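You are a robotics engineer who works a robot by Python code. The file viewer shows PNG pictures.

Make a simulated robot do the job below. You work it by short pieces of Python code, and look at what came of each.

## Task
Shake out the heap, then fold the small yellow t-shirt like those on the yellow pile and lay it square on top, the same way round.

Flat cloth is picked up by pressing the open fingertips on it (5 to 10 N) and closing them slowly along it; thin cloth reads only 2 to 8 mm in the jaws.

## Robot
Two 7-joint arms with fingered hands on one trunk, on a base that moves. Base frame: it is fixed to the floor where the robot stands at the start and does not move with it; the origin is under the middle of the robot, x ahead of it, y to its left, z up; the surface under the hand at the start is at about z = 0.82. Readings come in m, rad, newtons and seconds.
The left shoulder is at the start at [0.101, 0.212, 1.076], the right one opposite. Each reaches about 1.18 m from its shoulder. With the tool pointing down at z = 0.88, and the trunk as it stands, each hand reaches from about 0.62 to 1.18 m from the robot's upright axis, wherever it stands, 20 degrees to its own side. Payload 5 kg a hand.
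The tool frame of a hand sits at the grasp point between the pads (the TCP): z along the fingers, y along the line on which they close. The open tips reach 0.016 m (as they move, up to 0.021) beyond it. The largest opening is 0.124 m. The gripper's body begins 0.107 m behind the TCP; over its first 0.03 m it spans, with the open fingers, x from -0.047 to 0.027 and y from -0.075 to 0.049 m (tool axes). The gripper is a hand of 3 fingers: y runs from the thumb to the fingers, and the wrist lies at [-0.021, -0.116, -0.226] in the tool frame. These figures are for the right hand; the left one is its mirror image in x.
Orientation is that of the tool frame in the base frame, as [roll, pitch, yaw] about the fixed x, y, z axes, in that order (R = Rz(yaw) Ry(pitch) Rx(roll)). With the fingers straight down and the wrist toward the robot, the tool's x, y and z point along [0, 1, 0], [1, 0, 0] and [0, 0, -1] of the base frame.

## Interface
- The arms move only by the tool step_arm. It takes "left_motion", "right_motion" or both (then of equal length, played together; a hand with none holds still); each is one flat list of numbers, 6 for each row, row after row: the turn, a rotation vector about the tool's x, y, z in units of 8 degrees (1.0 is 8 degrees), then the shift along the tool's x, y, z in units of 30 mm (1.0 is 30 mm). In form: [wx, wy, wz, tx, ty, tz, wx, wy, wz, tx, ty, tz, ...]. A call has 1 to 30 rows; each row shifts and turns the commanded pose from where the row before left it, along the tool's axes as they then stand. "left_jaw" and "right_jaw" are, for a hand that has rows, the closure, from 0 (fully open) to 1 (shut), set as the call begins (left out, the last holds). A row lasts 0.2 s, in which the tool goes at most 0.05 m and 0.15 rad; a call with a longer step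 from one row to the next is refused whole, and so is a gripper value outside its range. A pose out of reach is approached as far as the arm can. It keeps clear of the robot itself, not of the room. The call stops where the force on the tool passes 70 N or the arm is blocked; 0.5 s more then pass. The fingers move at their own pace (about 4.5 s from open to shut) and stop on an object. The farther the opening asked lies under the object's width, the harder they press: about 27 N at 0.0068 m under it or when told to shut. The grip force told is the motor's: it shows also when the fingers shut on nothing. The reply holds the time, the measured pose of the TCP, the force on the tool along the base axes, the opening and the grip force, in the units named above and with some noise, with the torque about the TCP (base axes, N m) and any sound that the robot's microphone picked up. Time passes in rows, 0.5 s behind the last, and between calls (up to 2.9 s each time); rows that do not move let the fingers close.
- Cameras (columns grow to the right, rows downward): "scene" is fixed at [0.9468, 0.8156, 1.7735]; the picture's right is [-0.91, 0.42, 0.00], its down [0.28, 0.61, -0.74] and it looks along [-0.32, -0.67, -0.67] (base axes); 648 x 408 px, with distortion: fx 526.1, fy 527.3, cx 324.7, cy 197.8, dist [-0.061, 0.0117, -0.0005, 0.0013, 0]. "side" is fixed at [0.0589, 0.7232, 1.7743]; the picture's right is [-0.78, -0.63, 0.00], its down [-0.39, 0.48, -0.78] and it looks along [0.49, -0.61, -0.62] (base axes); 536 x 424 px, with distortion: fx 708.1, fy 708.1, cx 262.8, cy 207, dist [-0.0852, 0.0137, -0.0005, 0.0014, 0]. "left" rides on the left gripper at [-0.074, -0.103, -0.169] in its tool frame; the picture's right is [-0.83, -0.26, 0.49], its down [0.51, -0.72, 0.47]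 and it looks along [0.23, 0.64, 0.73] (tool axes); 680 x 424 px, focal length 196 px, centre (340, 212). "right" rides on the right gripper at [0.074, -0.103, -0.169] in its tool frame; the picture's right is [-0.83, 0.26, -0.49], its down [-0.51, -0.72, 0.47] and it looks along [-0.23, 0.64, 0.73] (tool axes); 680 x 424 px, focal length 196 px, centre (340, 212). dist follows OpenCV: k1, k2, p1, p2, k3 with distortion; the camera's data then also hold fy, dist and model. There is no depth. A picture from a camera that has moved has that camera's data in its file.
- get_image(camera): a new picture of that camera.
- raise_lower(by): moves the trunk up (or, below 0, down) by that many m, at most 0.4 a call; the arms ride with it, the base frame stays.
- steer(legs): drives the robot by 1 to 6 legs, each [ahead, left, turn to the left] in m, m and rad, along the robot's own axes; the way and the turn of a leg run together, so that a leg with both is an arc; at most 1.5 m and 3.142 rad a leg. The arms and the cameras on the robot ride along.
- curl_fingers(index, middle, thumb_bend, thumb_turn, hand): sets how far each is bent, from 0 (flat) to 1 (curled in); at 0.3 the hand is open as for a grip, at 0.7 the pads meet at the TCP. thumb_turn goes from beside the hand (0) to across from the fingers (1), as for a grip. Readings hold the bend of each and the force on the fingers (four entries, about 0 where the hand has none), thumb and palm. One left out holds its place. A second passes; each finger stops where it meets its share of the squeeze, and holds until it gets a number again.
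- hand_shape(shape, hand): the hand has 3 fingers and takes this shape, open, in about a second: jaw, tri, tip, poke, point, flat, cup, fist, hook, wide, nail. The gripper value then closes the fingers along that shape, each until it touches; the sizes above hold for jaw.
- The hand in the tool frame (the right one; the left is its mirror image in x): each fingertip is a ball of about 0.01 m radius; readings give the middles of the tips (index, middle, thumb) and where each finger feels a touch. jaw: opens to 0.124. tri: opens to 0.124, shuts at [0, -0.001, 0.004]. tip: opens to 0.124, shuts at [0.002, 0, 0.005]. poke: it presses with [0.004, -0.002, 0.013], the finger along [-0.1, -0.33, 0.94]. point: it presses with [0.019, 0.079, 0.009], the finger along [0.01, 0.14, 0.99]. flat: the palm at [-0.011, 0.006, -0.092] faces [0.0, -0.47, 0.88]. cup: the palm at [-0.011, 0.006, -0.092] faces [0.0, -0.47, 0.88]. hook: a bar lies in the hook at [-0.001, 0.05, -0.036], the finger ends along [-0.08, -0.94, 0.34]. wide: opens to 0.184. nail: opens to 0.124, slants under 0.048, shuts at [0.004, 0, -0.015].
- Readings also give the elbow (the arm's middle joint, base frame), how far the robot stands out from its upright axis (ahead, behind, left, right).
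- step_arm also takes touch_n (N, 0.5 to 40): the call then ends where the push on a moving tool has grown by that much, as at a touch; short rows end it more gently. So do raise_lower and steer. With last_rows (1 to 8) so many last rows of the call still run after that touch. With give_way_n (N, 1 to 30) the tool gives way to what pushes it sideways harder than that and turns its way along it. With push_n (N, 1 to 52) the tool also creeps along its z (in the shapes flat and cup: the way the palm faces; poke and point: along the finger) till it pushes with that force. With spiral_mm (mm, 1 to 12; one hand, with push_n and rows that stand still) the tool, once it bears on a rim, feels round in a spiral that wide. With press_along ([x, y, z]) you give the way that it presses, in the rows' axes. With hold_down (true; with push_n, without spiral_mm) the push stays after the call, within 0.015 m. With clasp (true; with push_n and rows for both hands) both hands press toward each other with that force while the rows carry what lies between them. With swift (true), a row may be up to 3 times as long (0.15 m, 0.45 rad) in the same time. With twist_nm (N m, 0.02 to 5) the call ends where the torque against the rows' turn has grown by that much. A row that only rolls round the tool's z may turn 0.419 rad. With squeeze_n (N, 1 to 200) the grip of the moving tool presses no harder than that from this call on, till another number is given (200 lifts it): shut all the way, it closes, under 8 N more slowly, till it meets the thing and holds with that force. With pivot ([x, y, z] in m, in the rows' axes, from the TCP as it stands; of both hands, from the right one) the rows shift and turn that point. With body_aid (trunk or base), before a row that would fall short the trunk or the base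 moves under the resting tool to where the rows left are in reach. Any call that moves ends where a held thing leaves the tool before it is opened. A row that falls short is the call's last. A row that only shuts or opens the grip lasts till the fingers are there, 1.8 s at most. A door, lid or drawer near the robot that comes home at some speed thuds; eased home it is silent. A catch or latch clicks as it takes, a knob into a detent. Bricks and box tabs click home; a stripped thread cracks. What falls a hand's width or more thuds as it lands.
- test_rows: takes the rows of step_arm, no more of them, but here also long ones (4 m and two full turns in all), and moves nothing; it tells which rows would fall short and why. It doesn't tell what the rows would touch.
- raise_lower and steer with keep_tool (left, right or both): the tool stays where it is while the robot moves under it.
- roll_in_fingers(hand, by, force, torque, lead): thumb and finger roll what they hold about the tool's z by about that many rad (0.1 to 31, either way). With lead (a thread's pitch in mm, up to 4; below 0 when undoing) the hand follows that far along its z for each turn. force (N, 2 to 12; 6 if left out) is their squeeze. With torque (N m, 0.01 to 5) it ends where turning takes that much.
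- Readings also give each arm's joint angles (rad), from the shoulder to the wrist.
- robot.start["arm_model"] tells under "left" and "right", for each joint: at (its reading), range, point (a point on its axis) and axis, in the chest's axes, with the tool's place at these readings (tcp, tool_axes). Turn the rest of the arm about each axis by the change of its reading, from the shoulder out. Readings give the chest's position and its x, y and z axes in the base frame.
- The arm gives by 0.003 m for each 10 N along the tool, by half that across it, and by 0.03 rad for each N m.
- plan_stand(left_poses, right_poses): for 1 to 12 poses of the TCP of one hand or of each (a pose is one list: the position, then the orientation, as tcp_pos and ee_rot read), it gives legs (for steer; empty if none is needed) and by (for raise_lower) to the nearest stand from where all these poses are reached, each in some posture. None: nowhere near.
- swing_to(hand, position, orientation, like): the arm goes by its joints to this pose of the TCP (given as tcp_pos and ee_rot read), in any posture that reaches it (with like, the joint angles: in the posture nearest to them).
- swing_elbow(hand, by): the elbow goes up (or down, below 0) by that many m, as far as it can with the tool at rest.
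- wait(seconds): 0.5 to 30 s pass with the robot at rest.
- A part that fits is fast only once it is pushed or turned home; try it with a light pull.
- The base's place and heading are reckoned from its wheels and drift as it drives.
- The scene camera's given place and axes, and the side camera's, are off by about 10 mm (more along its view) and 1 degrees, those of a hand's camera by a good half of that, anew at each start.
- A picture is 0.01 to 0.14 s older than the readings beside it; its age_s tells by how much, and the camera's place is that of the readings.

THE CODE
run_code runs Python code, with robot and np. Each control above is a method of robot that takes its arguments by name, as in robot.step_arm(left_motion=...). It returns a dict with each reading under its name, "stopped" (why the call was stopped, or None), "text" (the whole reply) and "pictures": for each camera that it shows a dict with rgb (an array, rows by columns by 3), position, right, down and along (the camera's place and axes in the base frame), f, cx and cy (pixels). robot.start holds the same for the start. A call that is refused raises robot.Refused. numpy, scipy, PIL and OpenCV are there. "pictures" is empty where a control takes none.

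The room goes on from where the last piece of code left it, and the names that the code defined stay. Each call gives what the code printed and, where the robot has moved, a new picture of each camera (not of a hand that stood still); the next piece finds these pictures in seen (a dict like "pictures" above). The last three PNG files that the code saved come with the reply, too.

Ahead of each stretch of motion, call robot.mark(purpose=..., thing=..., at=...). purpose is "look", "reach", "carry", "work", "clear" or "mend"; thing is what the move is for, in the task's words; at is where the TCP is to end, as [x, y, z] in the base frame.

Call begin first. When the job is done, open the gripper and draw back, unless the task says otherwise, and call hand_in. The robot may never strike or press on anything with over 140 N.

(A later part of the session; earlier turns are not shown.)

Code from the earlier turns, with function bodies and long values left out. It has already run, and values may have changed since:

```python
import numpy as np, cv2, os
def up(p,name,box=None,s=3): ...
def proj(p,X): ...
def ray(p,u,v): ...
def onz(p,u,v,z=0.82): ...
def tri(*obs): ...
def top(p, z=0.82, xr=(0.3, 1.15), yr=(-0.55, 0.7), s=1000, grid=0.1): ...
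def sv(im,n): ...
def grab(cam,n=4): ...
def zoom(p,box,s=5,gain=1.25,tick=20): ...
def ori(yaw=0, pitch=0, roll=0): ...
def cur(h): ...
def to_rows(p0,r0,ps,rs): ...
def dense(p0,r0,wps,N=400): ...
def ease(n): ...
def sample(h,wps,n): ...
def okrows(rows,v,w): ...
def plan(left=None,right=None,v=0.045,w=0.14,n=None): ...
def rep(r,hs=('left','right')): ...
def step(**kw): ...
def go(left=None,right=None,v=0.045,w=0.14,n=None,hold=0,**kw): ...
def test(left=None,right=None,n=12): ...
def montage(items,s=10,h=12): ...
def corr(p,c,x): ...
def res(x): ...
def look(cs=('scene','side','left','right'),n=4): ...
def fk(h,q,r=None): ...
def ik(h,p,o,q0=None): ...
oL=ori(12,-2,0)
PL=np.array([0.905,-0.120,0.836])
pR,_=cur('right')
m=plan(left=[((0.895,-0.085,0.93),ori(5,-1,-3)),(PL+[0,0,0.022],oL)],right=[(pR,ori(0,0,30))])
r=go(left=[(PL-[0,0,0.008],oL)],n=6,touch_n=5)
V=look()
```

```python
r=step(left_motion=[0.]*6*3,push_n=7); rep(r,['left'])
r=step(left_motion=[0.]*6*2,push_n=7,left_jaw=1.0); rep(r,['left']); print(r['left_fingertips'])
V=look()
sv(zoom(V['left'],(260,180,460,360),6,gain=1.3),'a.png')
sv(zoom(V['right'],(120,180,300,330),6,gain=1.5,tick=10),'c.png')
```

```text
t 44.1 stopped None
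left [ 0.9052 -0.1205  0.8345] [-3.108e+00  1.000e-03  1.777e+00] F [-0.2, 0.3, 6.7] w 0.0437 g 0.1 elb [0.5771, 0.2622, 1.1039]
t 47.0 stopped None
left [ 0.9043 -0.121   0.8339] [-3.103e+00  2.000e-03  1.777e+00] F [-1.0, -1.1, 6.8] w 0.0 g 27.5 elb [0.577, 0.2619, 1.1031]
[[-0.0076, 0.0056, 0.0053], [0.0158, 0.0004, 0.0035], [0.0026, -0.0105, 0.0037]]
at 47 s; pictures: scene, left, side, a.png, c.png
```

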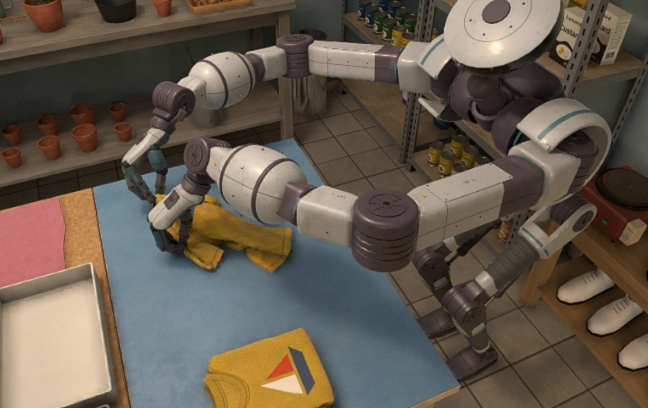

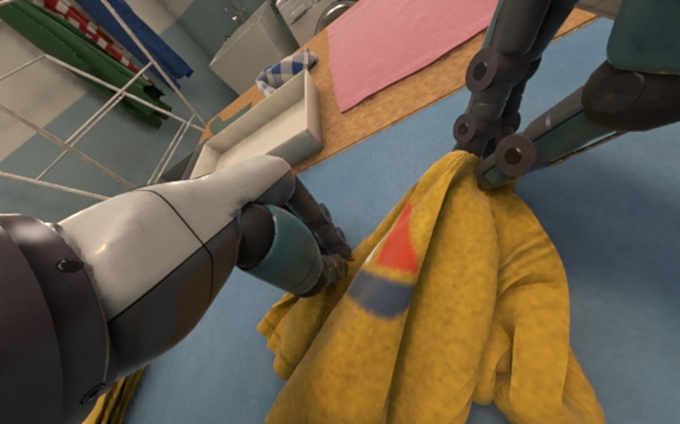

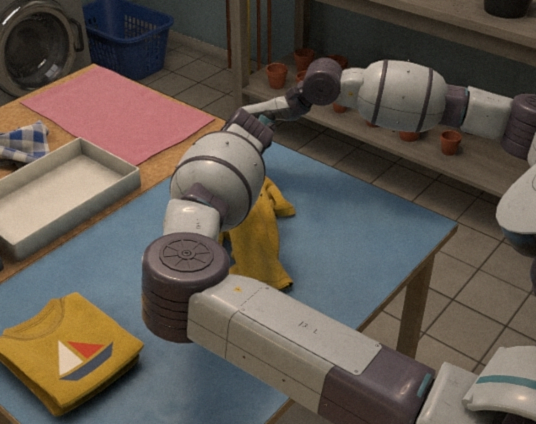

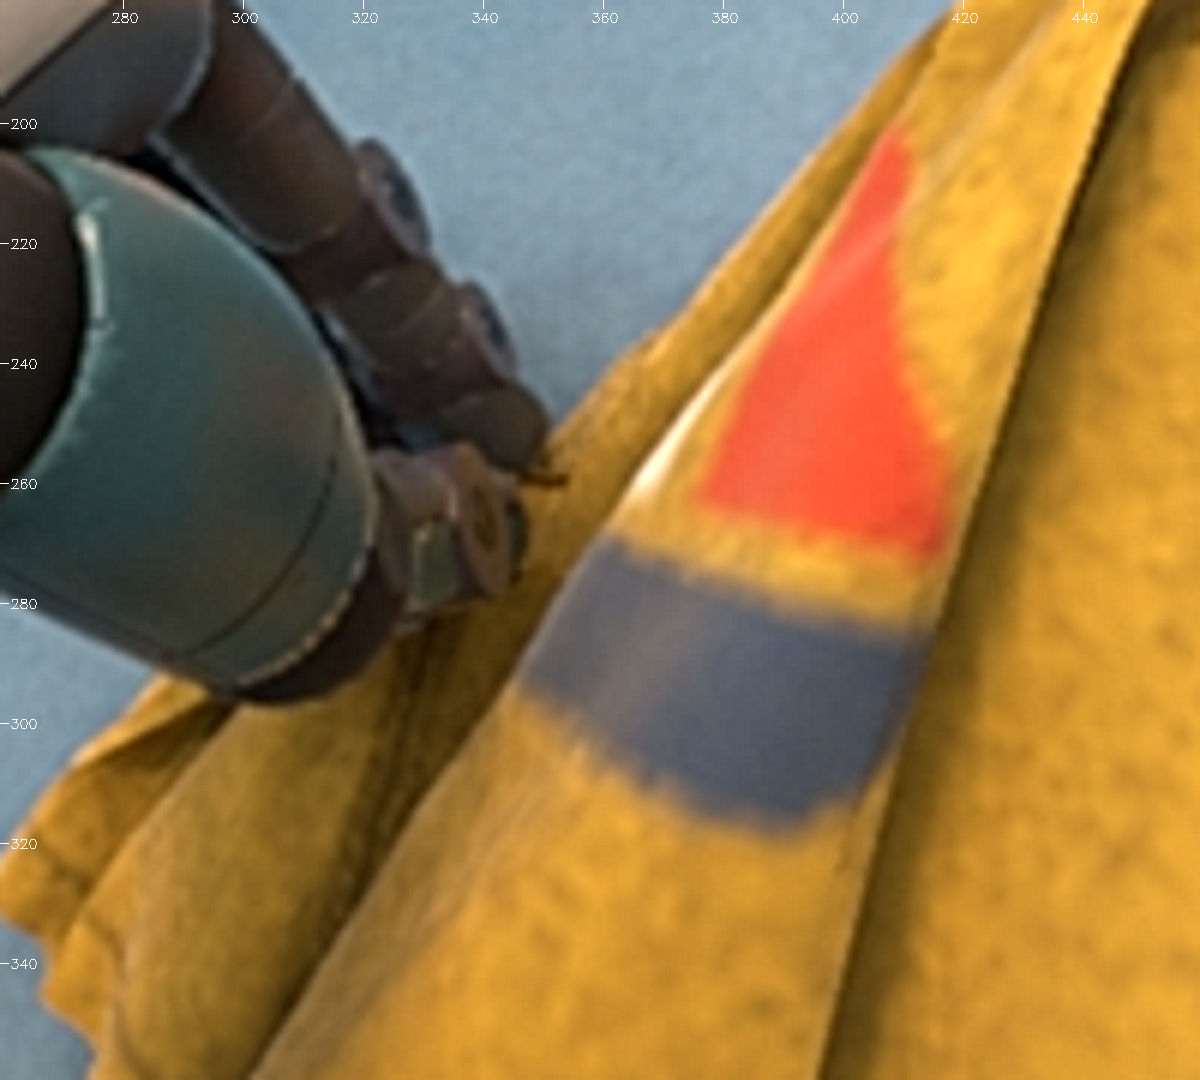

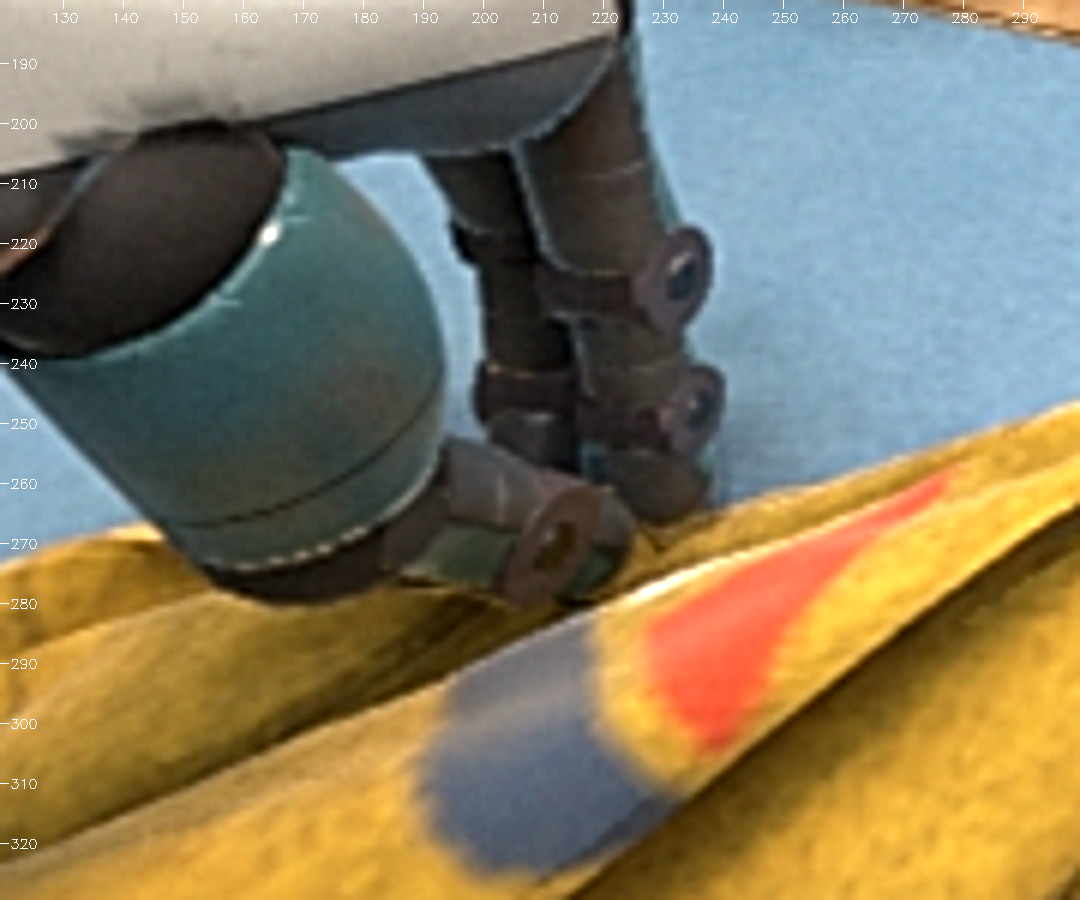

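```python
robot.mark(purpose="work",thing="small yellow t-shirt (spread the shoulders)",at=[0.93,0.04,0.89])
m=plan(left=[((0.91,-0.10,0.868),ori(10,0,-4)),((0.93,0.04,0.89),ori(0,0,-25))],
       right=[((0.931,-0.245,0.872),ori(0,0,27)),((0.935,-0.112,0.862),ori(0,0,6))],v=0.03)
print(robot.test_rows(**m)['text'][:100])
r=step(**m); rep(r); print(r['left_fingertips'])
V=look()
B=((0.58,1.05),(-0.35,0.2),2000,0.05)
sv(top(V['left'],0.84,*B),'a.png')
sv(top(V['right'],0.84,*B),'b.png')
sv(top(V['scene'],0.84,*B),'c.png')
```

```text
every row is in reach
left fingertips at the last pose, as now bent (base frame): [[0.935, 0.031, 0.
t 50.0 stopped None
left [0.9304 0.0413 0.8858] [3.136 0.435 1.572] F [0.3, -1.9, 0.1] w 0.0 g 2.5 elb [0.5039, 0.4721, 1.071]
right [ 0.9352 -0.1111  0.8615] [-3.136 -0.103  1.567] F [0.0, -0.5, 0.0] w 0.0 g 27.0 elb [0.5072, -0.466, 1.052]
[[-0.01, 0.0029, 0.0041], [0.0162, 0.0043, 0.0041], [0.0028, -0.0014, -0.0009]]
at 50 s; pictures: scene, right, left, side, a.png, b.png, c.png
```

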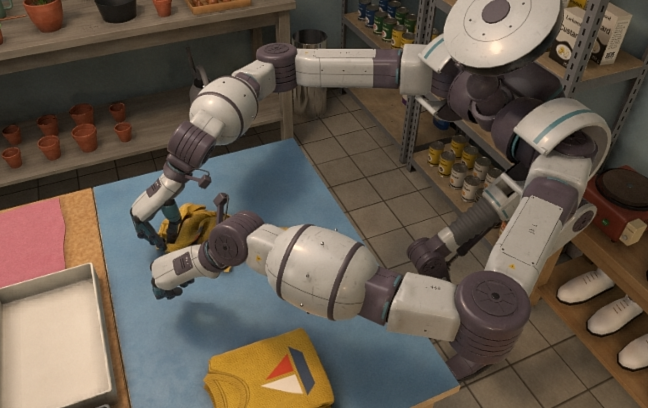

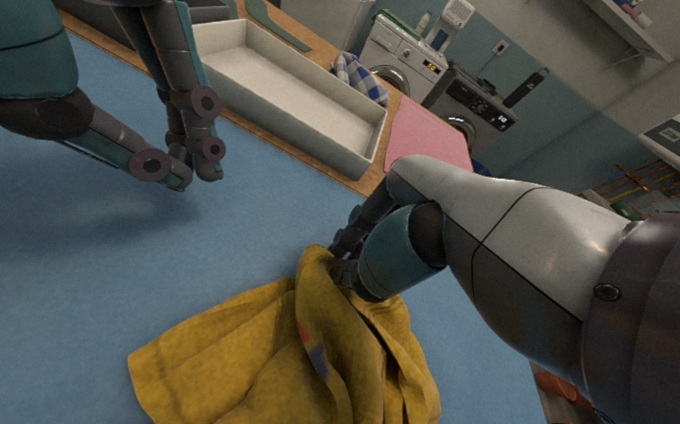

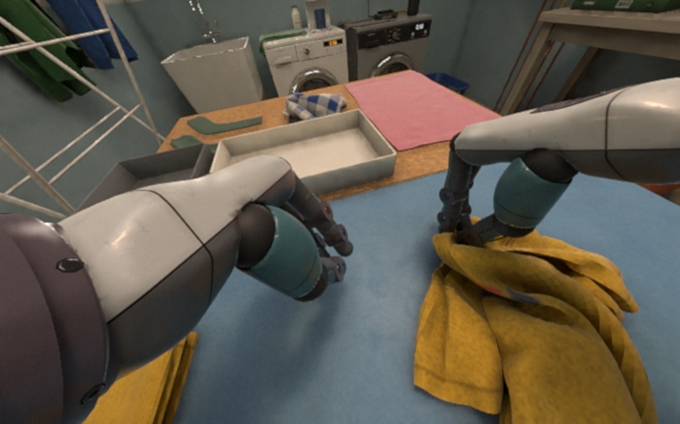

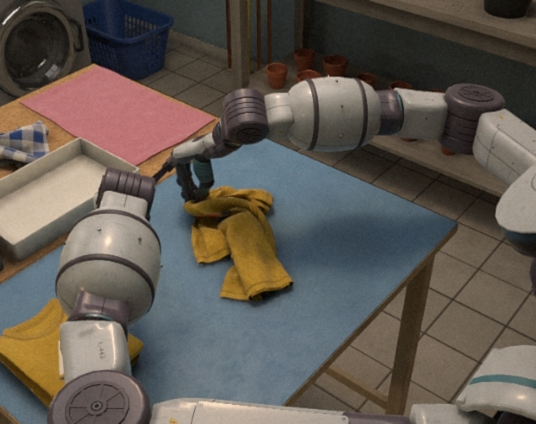

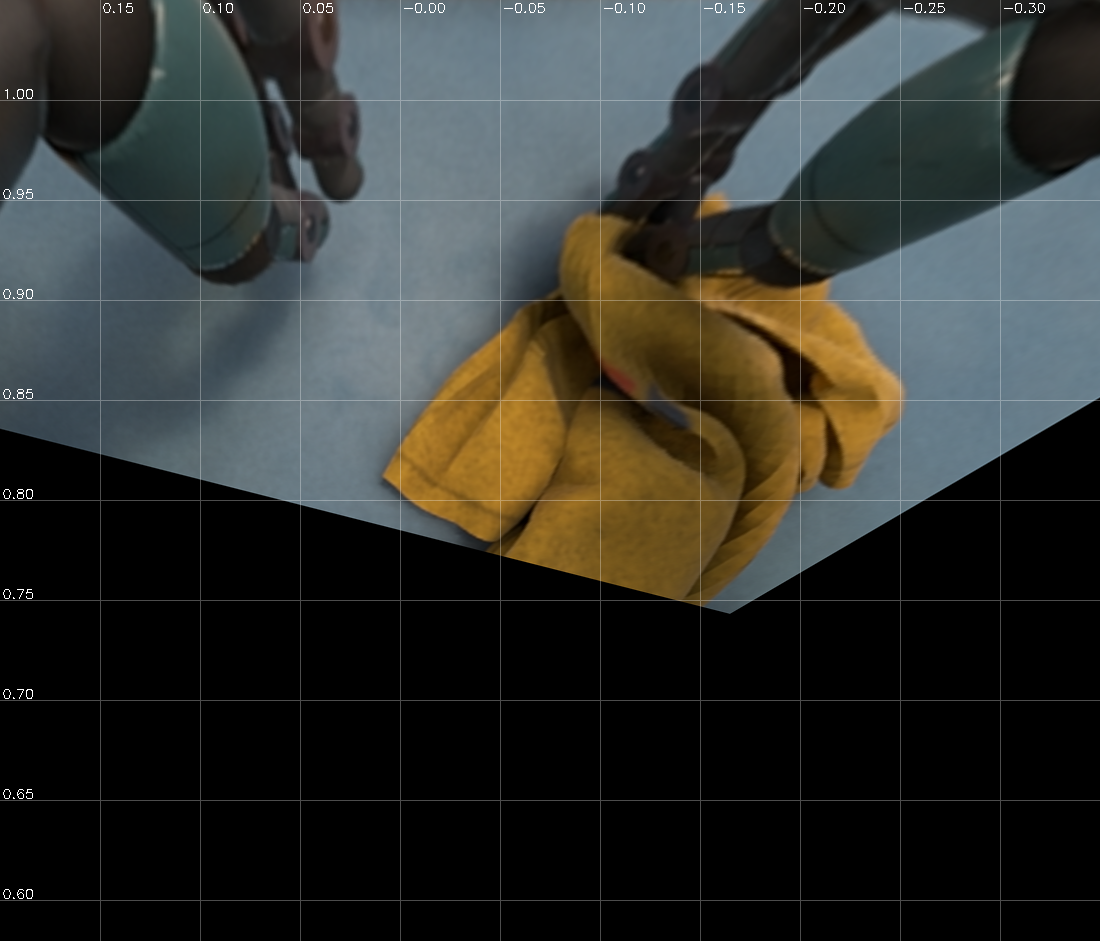

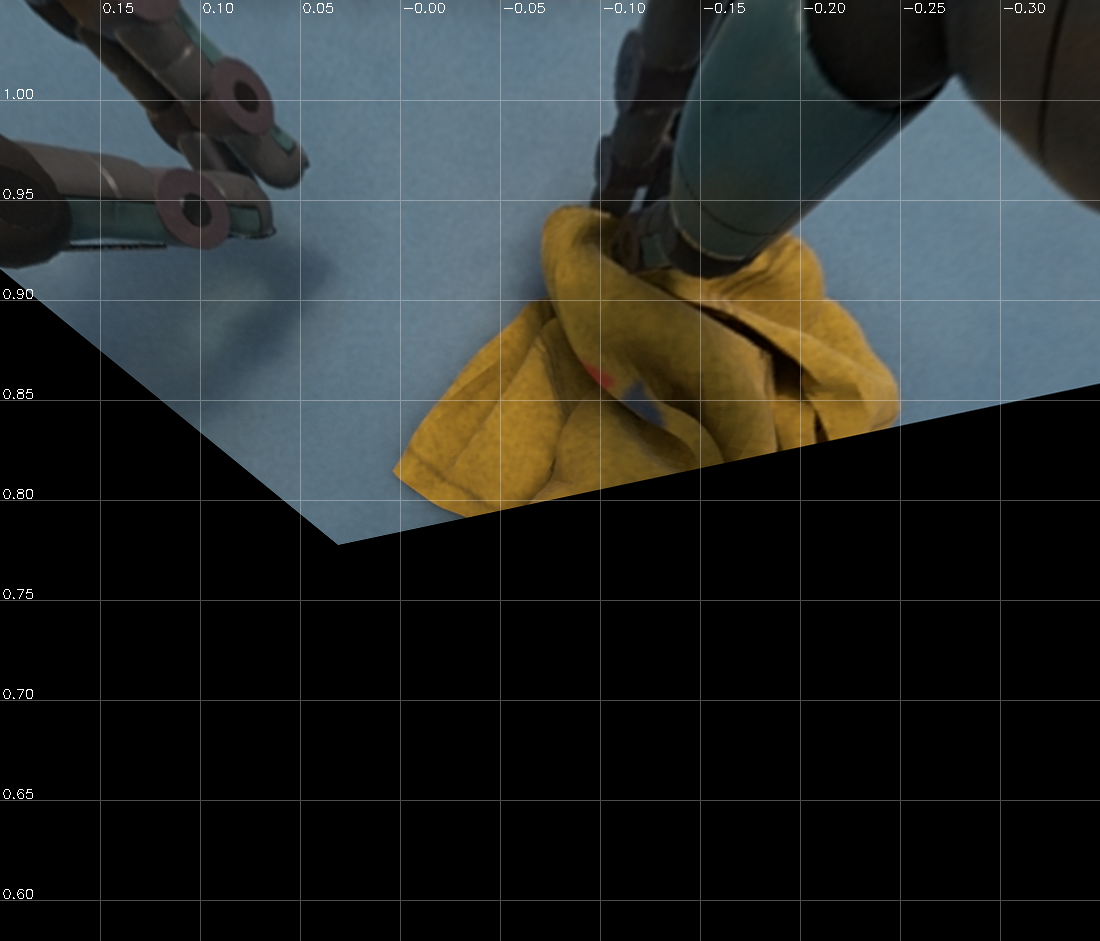

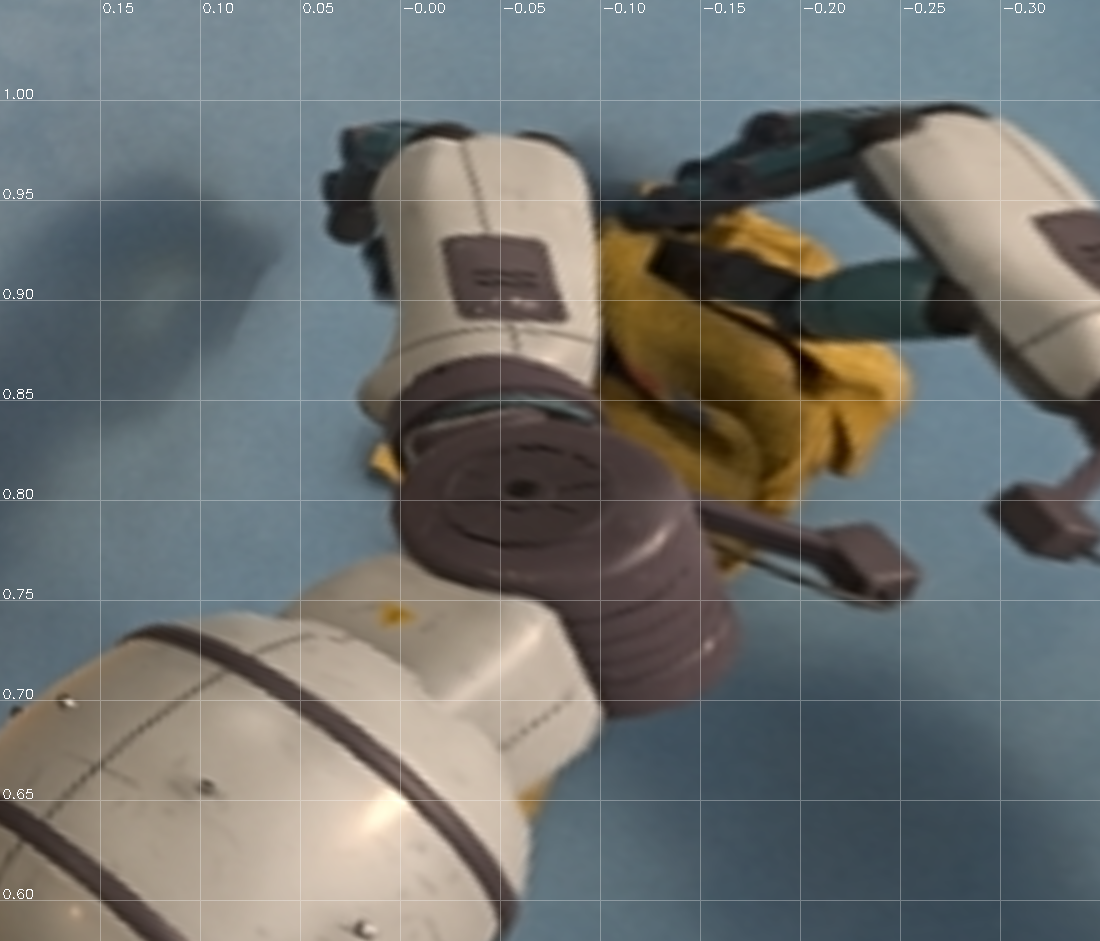

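```python
robot.mark(purpose="mend",thing="small yellow t-shirt (bare the left shoulder again)",at=[0.935,-0.285,0.87])
m=plan(left=[((0.90,-0.03,0.93),ori(-45,1,0))],
       right=[((0.945,-0.20,0.885),ori(0,0,8)),((0.935,-0.285,0.872),ori(0,0,10))],v=0.028)
print(robot.test_rows(**m)['text'][:100])
r=step(**m,left_jaw=0.55); rep(r); print(r['left_joint angles'],r['right_joint angles'])
V=look()
B=((0.65,1.02),(-0.38,0.06),2600,0.05)
sv(top(V['left'],0.835,*B),'a.png')
sv(top(V['right'],0.835,*B),'b.png')
```

```text
every row is in reach
left fingertips at the last pose, as now bent (base frame): [[0.897, -0.044, 0
t 52.7 stopped None
left [ 0.8994 -0.0302  0.9307] [ 3.129e+00 -3.000e-03  7.820e-01] F [0.3, -0.2, 0.0] w 0.0554 g 0.2 elb [0.5399, 0.4009, 1.1121]
right [ 0.9355 -0.2854  0.8707] [ 3.138 -0.18   1.57 ] F [-0.6, 0.2, 0.0] w 0.0 g 26.6 elb [0.4321, -0.558, 1.0481]
[2.285, 0.48, -1.522, 1.41, 1.515, -1.012, 0.169] [2.1, 0.88, -1.381, 1.471, -1.901, 1.044, -2.443]
at 53 s; pictures: scene, right, left, side, a.png, b.png
```

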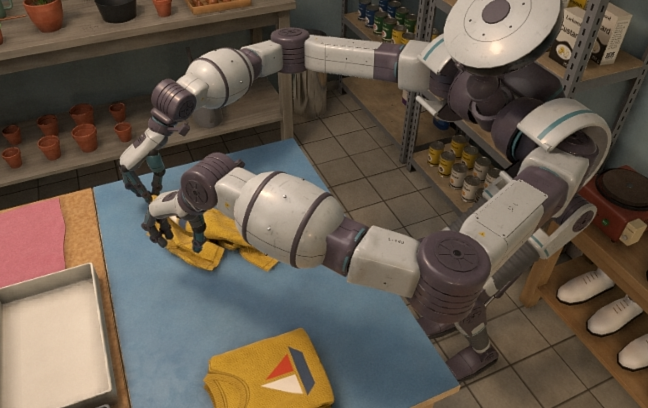

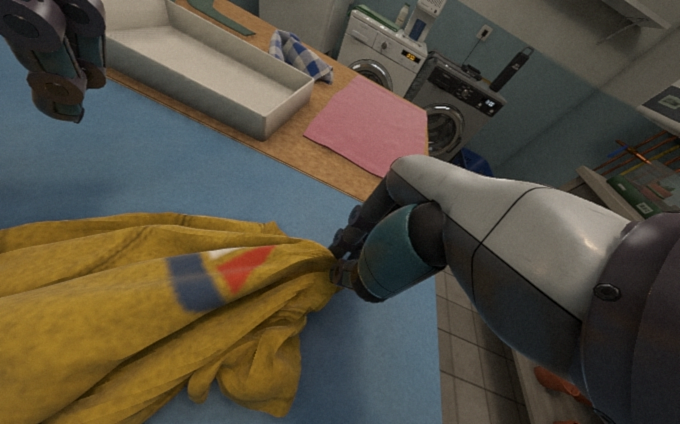

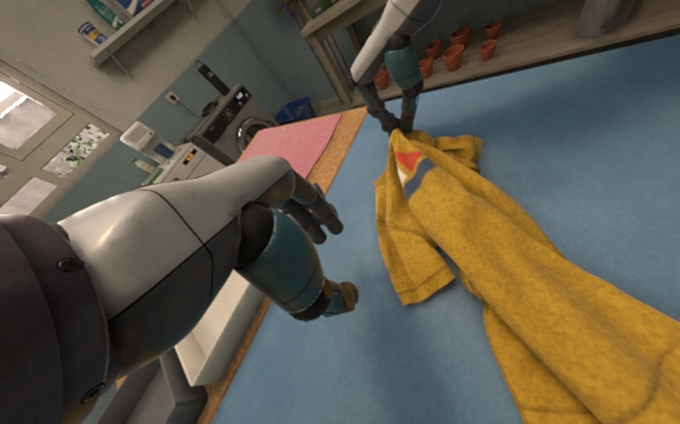

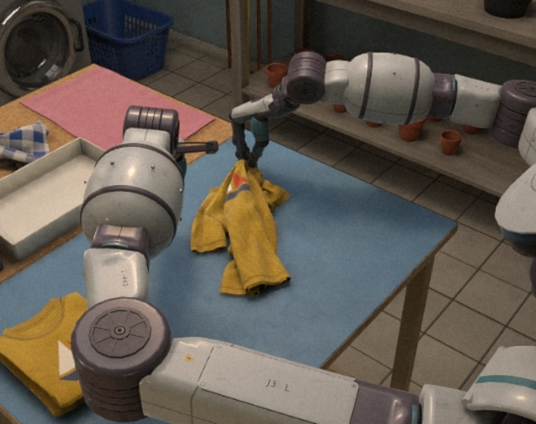

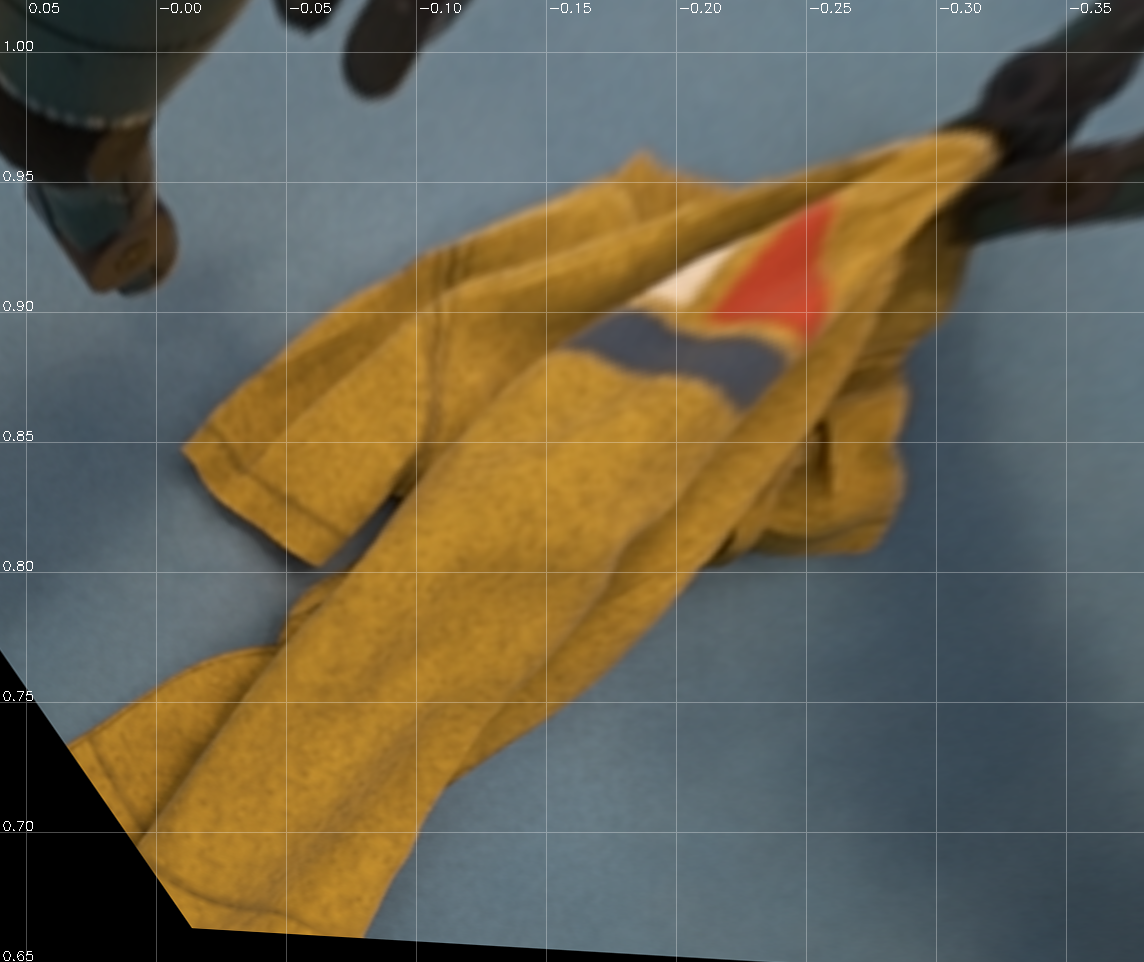

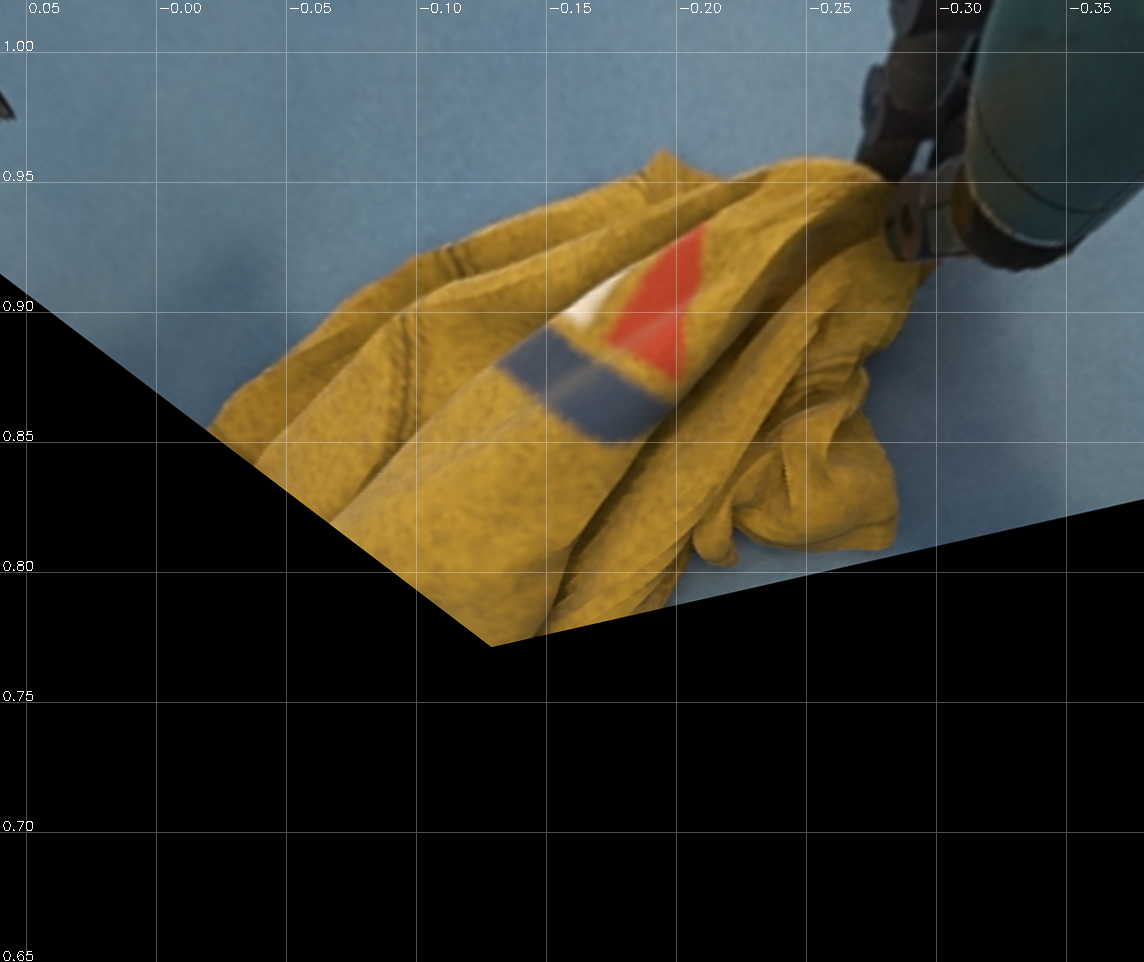

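```python
oL=ori(-60,1.5,0); PL=np.array([0.906,-0.129,0.836])
robot.mark(purpose="reach",thing="small yellow t-shirt (left shoulder)",at=list(PL))
m=plan(left=[((0.905,-0.115,0.89),ori(-57,1.5,0)),(PL+[0,0,0.020],oL)],right=[((0.935,-0.268,0.868),ori(0,0,22))],v=0.035)
print(robot.test_rows(**m)['text'][:100])
r=step(**m); rep(r); T0=np.array(r['left_torque']);F0=np.array(r['left_force'])
r=go(left=[(PL-[0,0,0.008],oL)],n=6,touch_n=5); rep(r,['left'])
r=step(left_motion=[0.]*6*3,push_n=8); rep(r,['left']); print(r['left_fingertips'],r['left_finger forces'])
def cop(h,r,F0,T0):
    F=np.array(r[h+'_force'])-F0; T=np.array(r[h+'_torque'])-T0
    return np.round(F,1),np.round(cur(h)[1].inv().apply([-T[1]/F[2],T[0]/F[2],0]),3)
print(cop('left',r,F0,T0))
V=look()
sv(zoom(V['left'],(260,180,460,360),6,gain=1.3),'a.png')
sv(zoom(V['right'],(80,160,300,330),5,gain=1.5,tick=10),'c.png')
```

```text
every row is in reach
left fingertips at the last pose, as now bent (base frame): [[0.918, -0.167, 0
t 54.9 stopped None
left [ 0.9071 -0.1302  0.8562] [3.119e+00 2.000e-03 5.270e-01] F [0.0, -0.3, 0.2] w 0.0554 g 0.0 elb [0.5689, 0.3151, 1.059]
right [ 0.9349 -0.2689  0.8681] [ 3.141 -0.379  1.574] F [0.1, -0.5, 0.0] w 0.0 g 27.3 elb [0.423, -0.5642, 1.029]
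t 56.7 stopped stopped in row 6 (left hand): the force on the tool changed by as much as was asked; the commanded pose now lies on the row's line, as far along as the tool got
left [ 0.9063 -0.1298  0.8381] [ 3.114 -0.004  0.526] F [0.0, -0.1, 1.0] w 0.0563 g 0.1 elb [0.5681, 0.3171, 1.0511]
t 57.6 stopped None
left [ 0.9062 -0.1296  0.8376] [ 3.115 -0.004  0.525] F [0.3, -1.1, 6.0] w 0.0553 g 0.2 elb [0.5681, 0.3161, 1.0511]
[[-0.0084, 0.0383, 0.0049], [0.0164, 0.0371, 0.0046], [0.0001, -0.0376, 0.0044]] [0.0, 0.1, 0.0, 0.0, 0.1, 0.0]
(array([ 0.3, -0.8,  5.8]), array([ 0.   , -0.032, -0.001]))
at 58 s; pictures: scene, right, left, side, a.png, c.png
```

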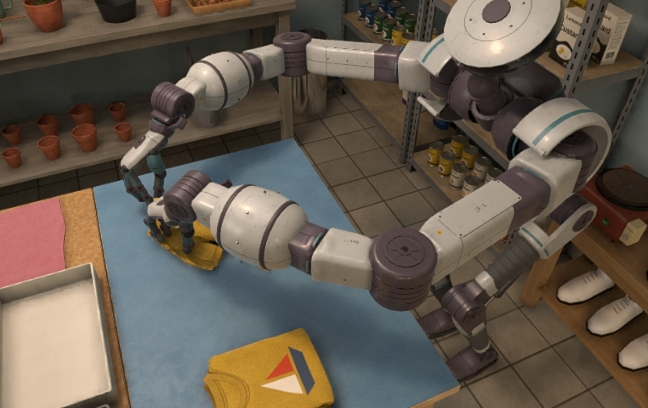

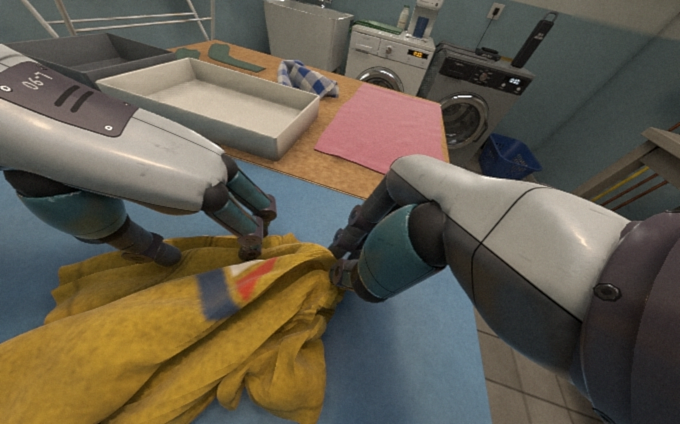

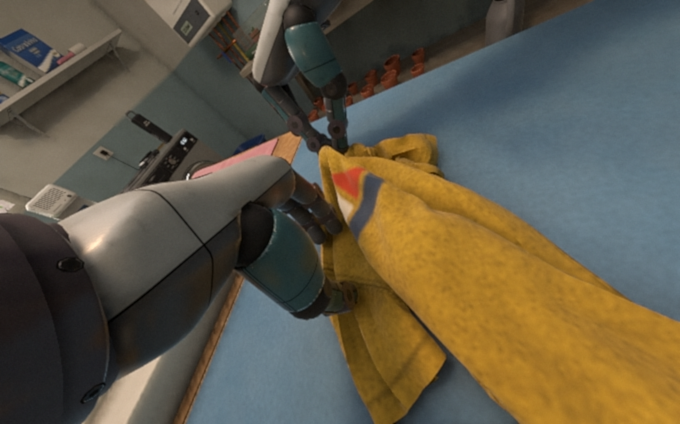

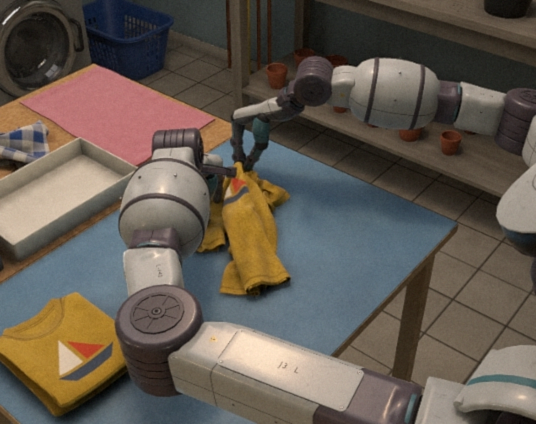

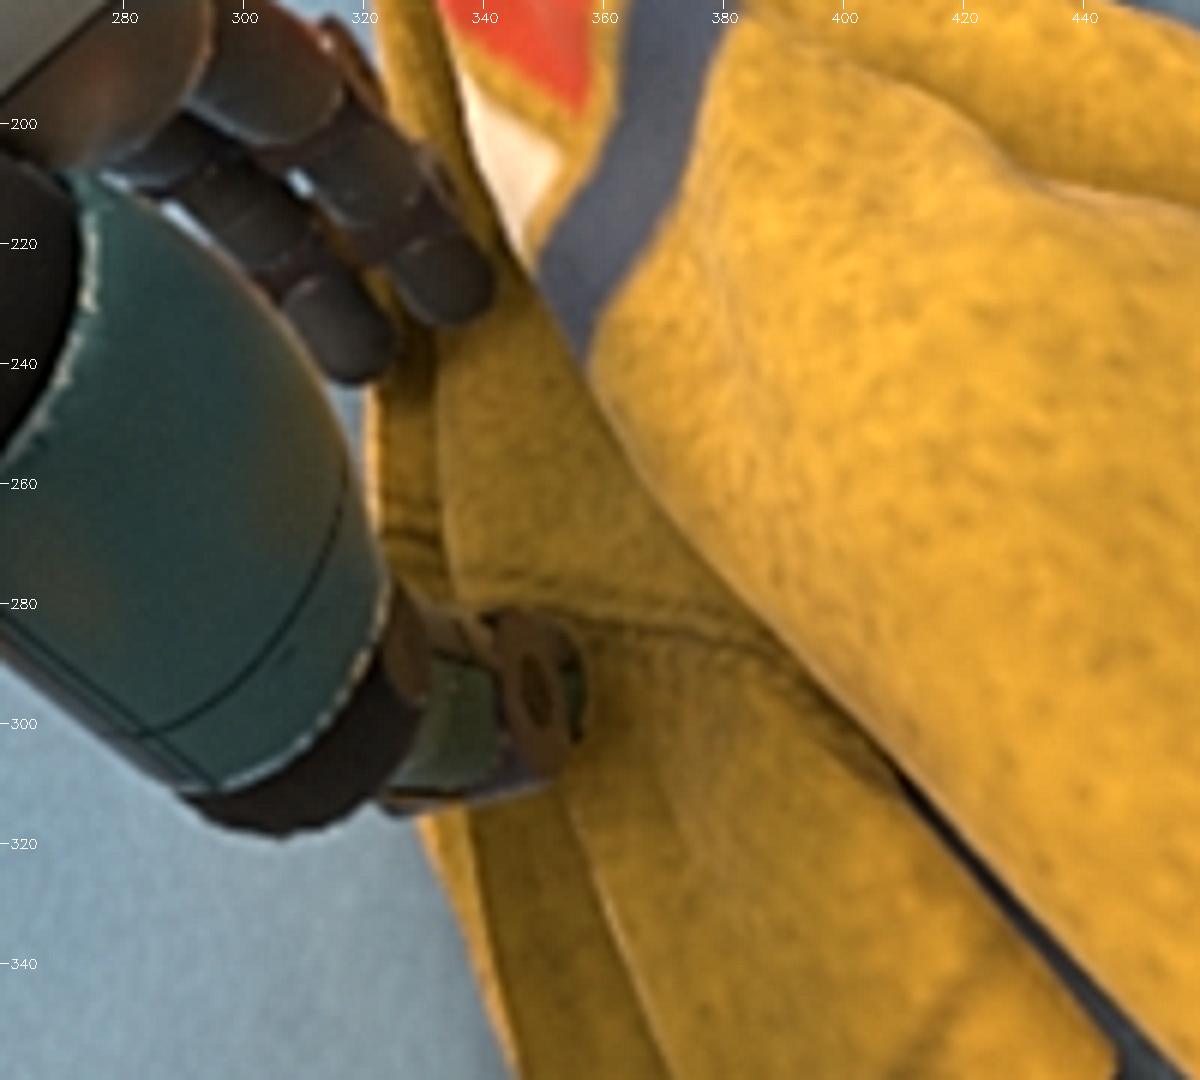

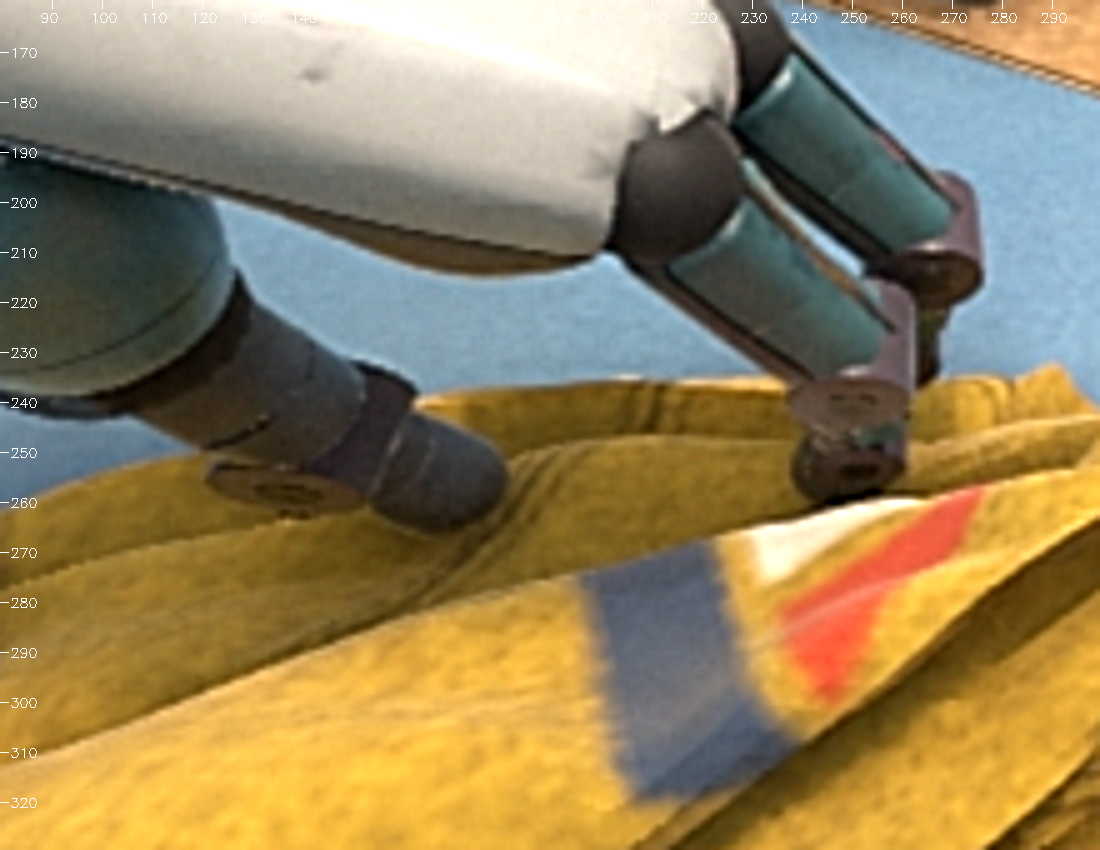

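```python
r=step(left_motion=[0.14,0,0,0,0,0]*2+[0.]*6*3,push_n=9); rep(r,['left']); print(r['left_fingertips']); print(cop('left',r,F0,T0))
```

```text
t 59.0 stopped None
left [ 0.9066 -0.13    0.8363] [-3.14e+00  3.00e-03  5.27e-01] F [0.2, -1.5, 8.1] w 0.0571 g 0.0 elb [0.57, 0.3081, 1.053]
[[-0.009, 0.0379, 0.0034], [0.0164, 0.0371, 0.0046], [0.0001, -0.0394, 0.0038]]
(array([ 0.2, -1.2,  7.9]), array([-0.005,  0.006,  0.   ]))
at 59 s; pictures: scene, side
```

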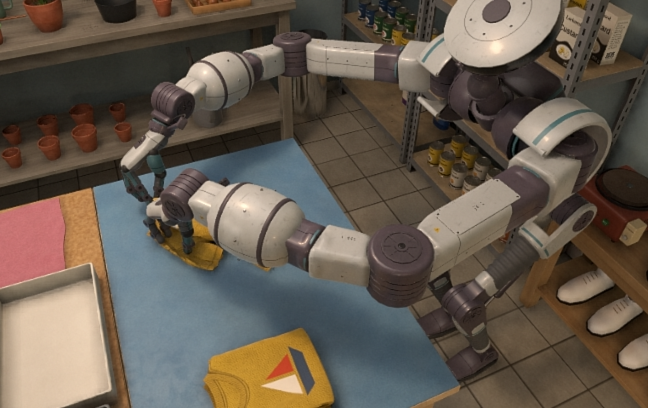

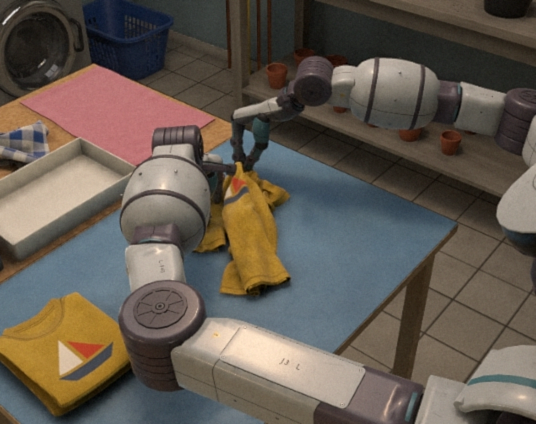

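```python
r=step(left_motion=[0.]*6*2,push_n=8,left_jaw=1.0); rep(r,['left']); print(r['left_fingertips'],cop('left',r,F0,T0))
V=look(['left','right'])
sv(zoom(V['right'],(100,170,300,310),5,gain=1.5,tick=10),'a.png')
pL,rL=cur('left')
robot.mark(purpose="work",thing="small yellow t-shirt (lift the left shoulder)",at=list(pL+[0,0.005,0.04]))
r=go(left=[(pL+[0,0.005,0.04],rL)],n=4); rep(r,['left']); print(r['left_fingertips'])
V=look()
sv(zoom(V['left'],(260,180,460,360),5,gain=1.3),'b.png')
sv(zoom(V['right'],(80,100,300,330),5,gain=1.5,tick=10),'c.png')
```

```text
t 62.0 stopped None
left [ 0.9059 -0.1297  0.8357] [-3.136e+00  2.000e-03  5.270e-01] F [0.2, -1.3, 6.2] w 0.0039 g 27.1 elb [0.57, 0.3081, 1.053]
[[-0.0081, 0.0166, 0.0031], [0.0161, 0.0037, 0.0049], [-0.0026, -0.0059, 0.0015]] (array([ 0.2, -1. ,  6. ]), array([ 0.001,  0.028, -0.   ]))
t 63.4 stopped None
left [ 0.906  -0.1248  0.8722] [-3.133e+00  2.000e-03  5.270e-01] F [-0.1, -0.7, -0.3] w 0.0035 g 27.1 elb [0.5701, 0.311, 1.0689]
[[-0.0081, 0.0166, 0.0031], [0.0161, 0.003, 0.0054], [-0.0026, -0.0059, 0.0015]]
at 64 s; pictures: scene, left, side, a.png, b.png, c.png
```

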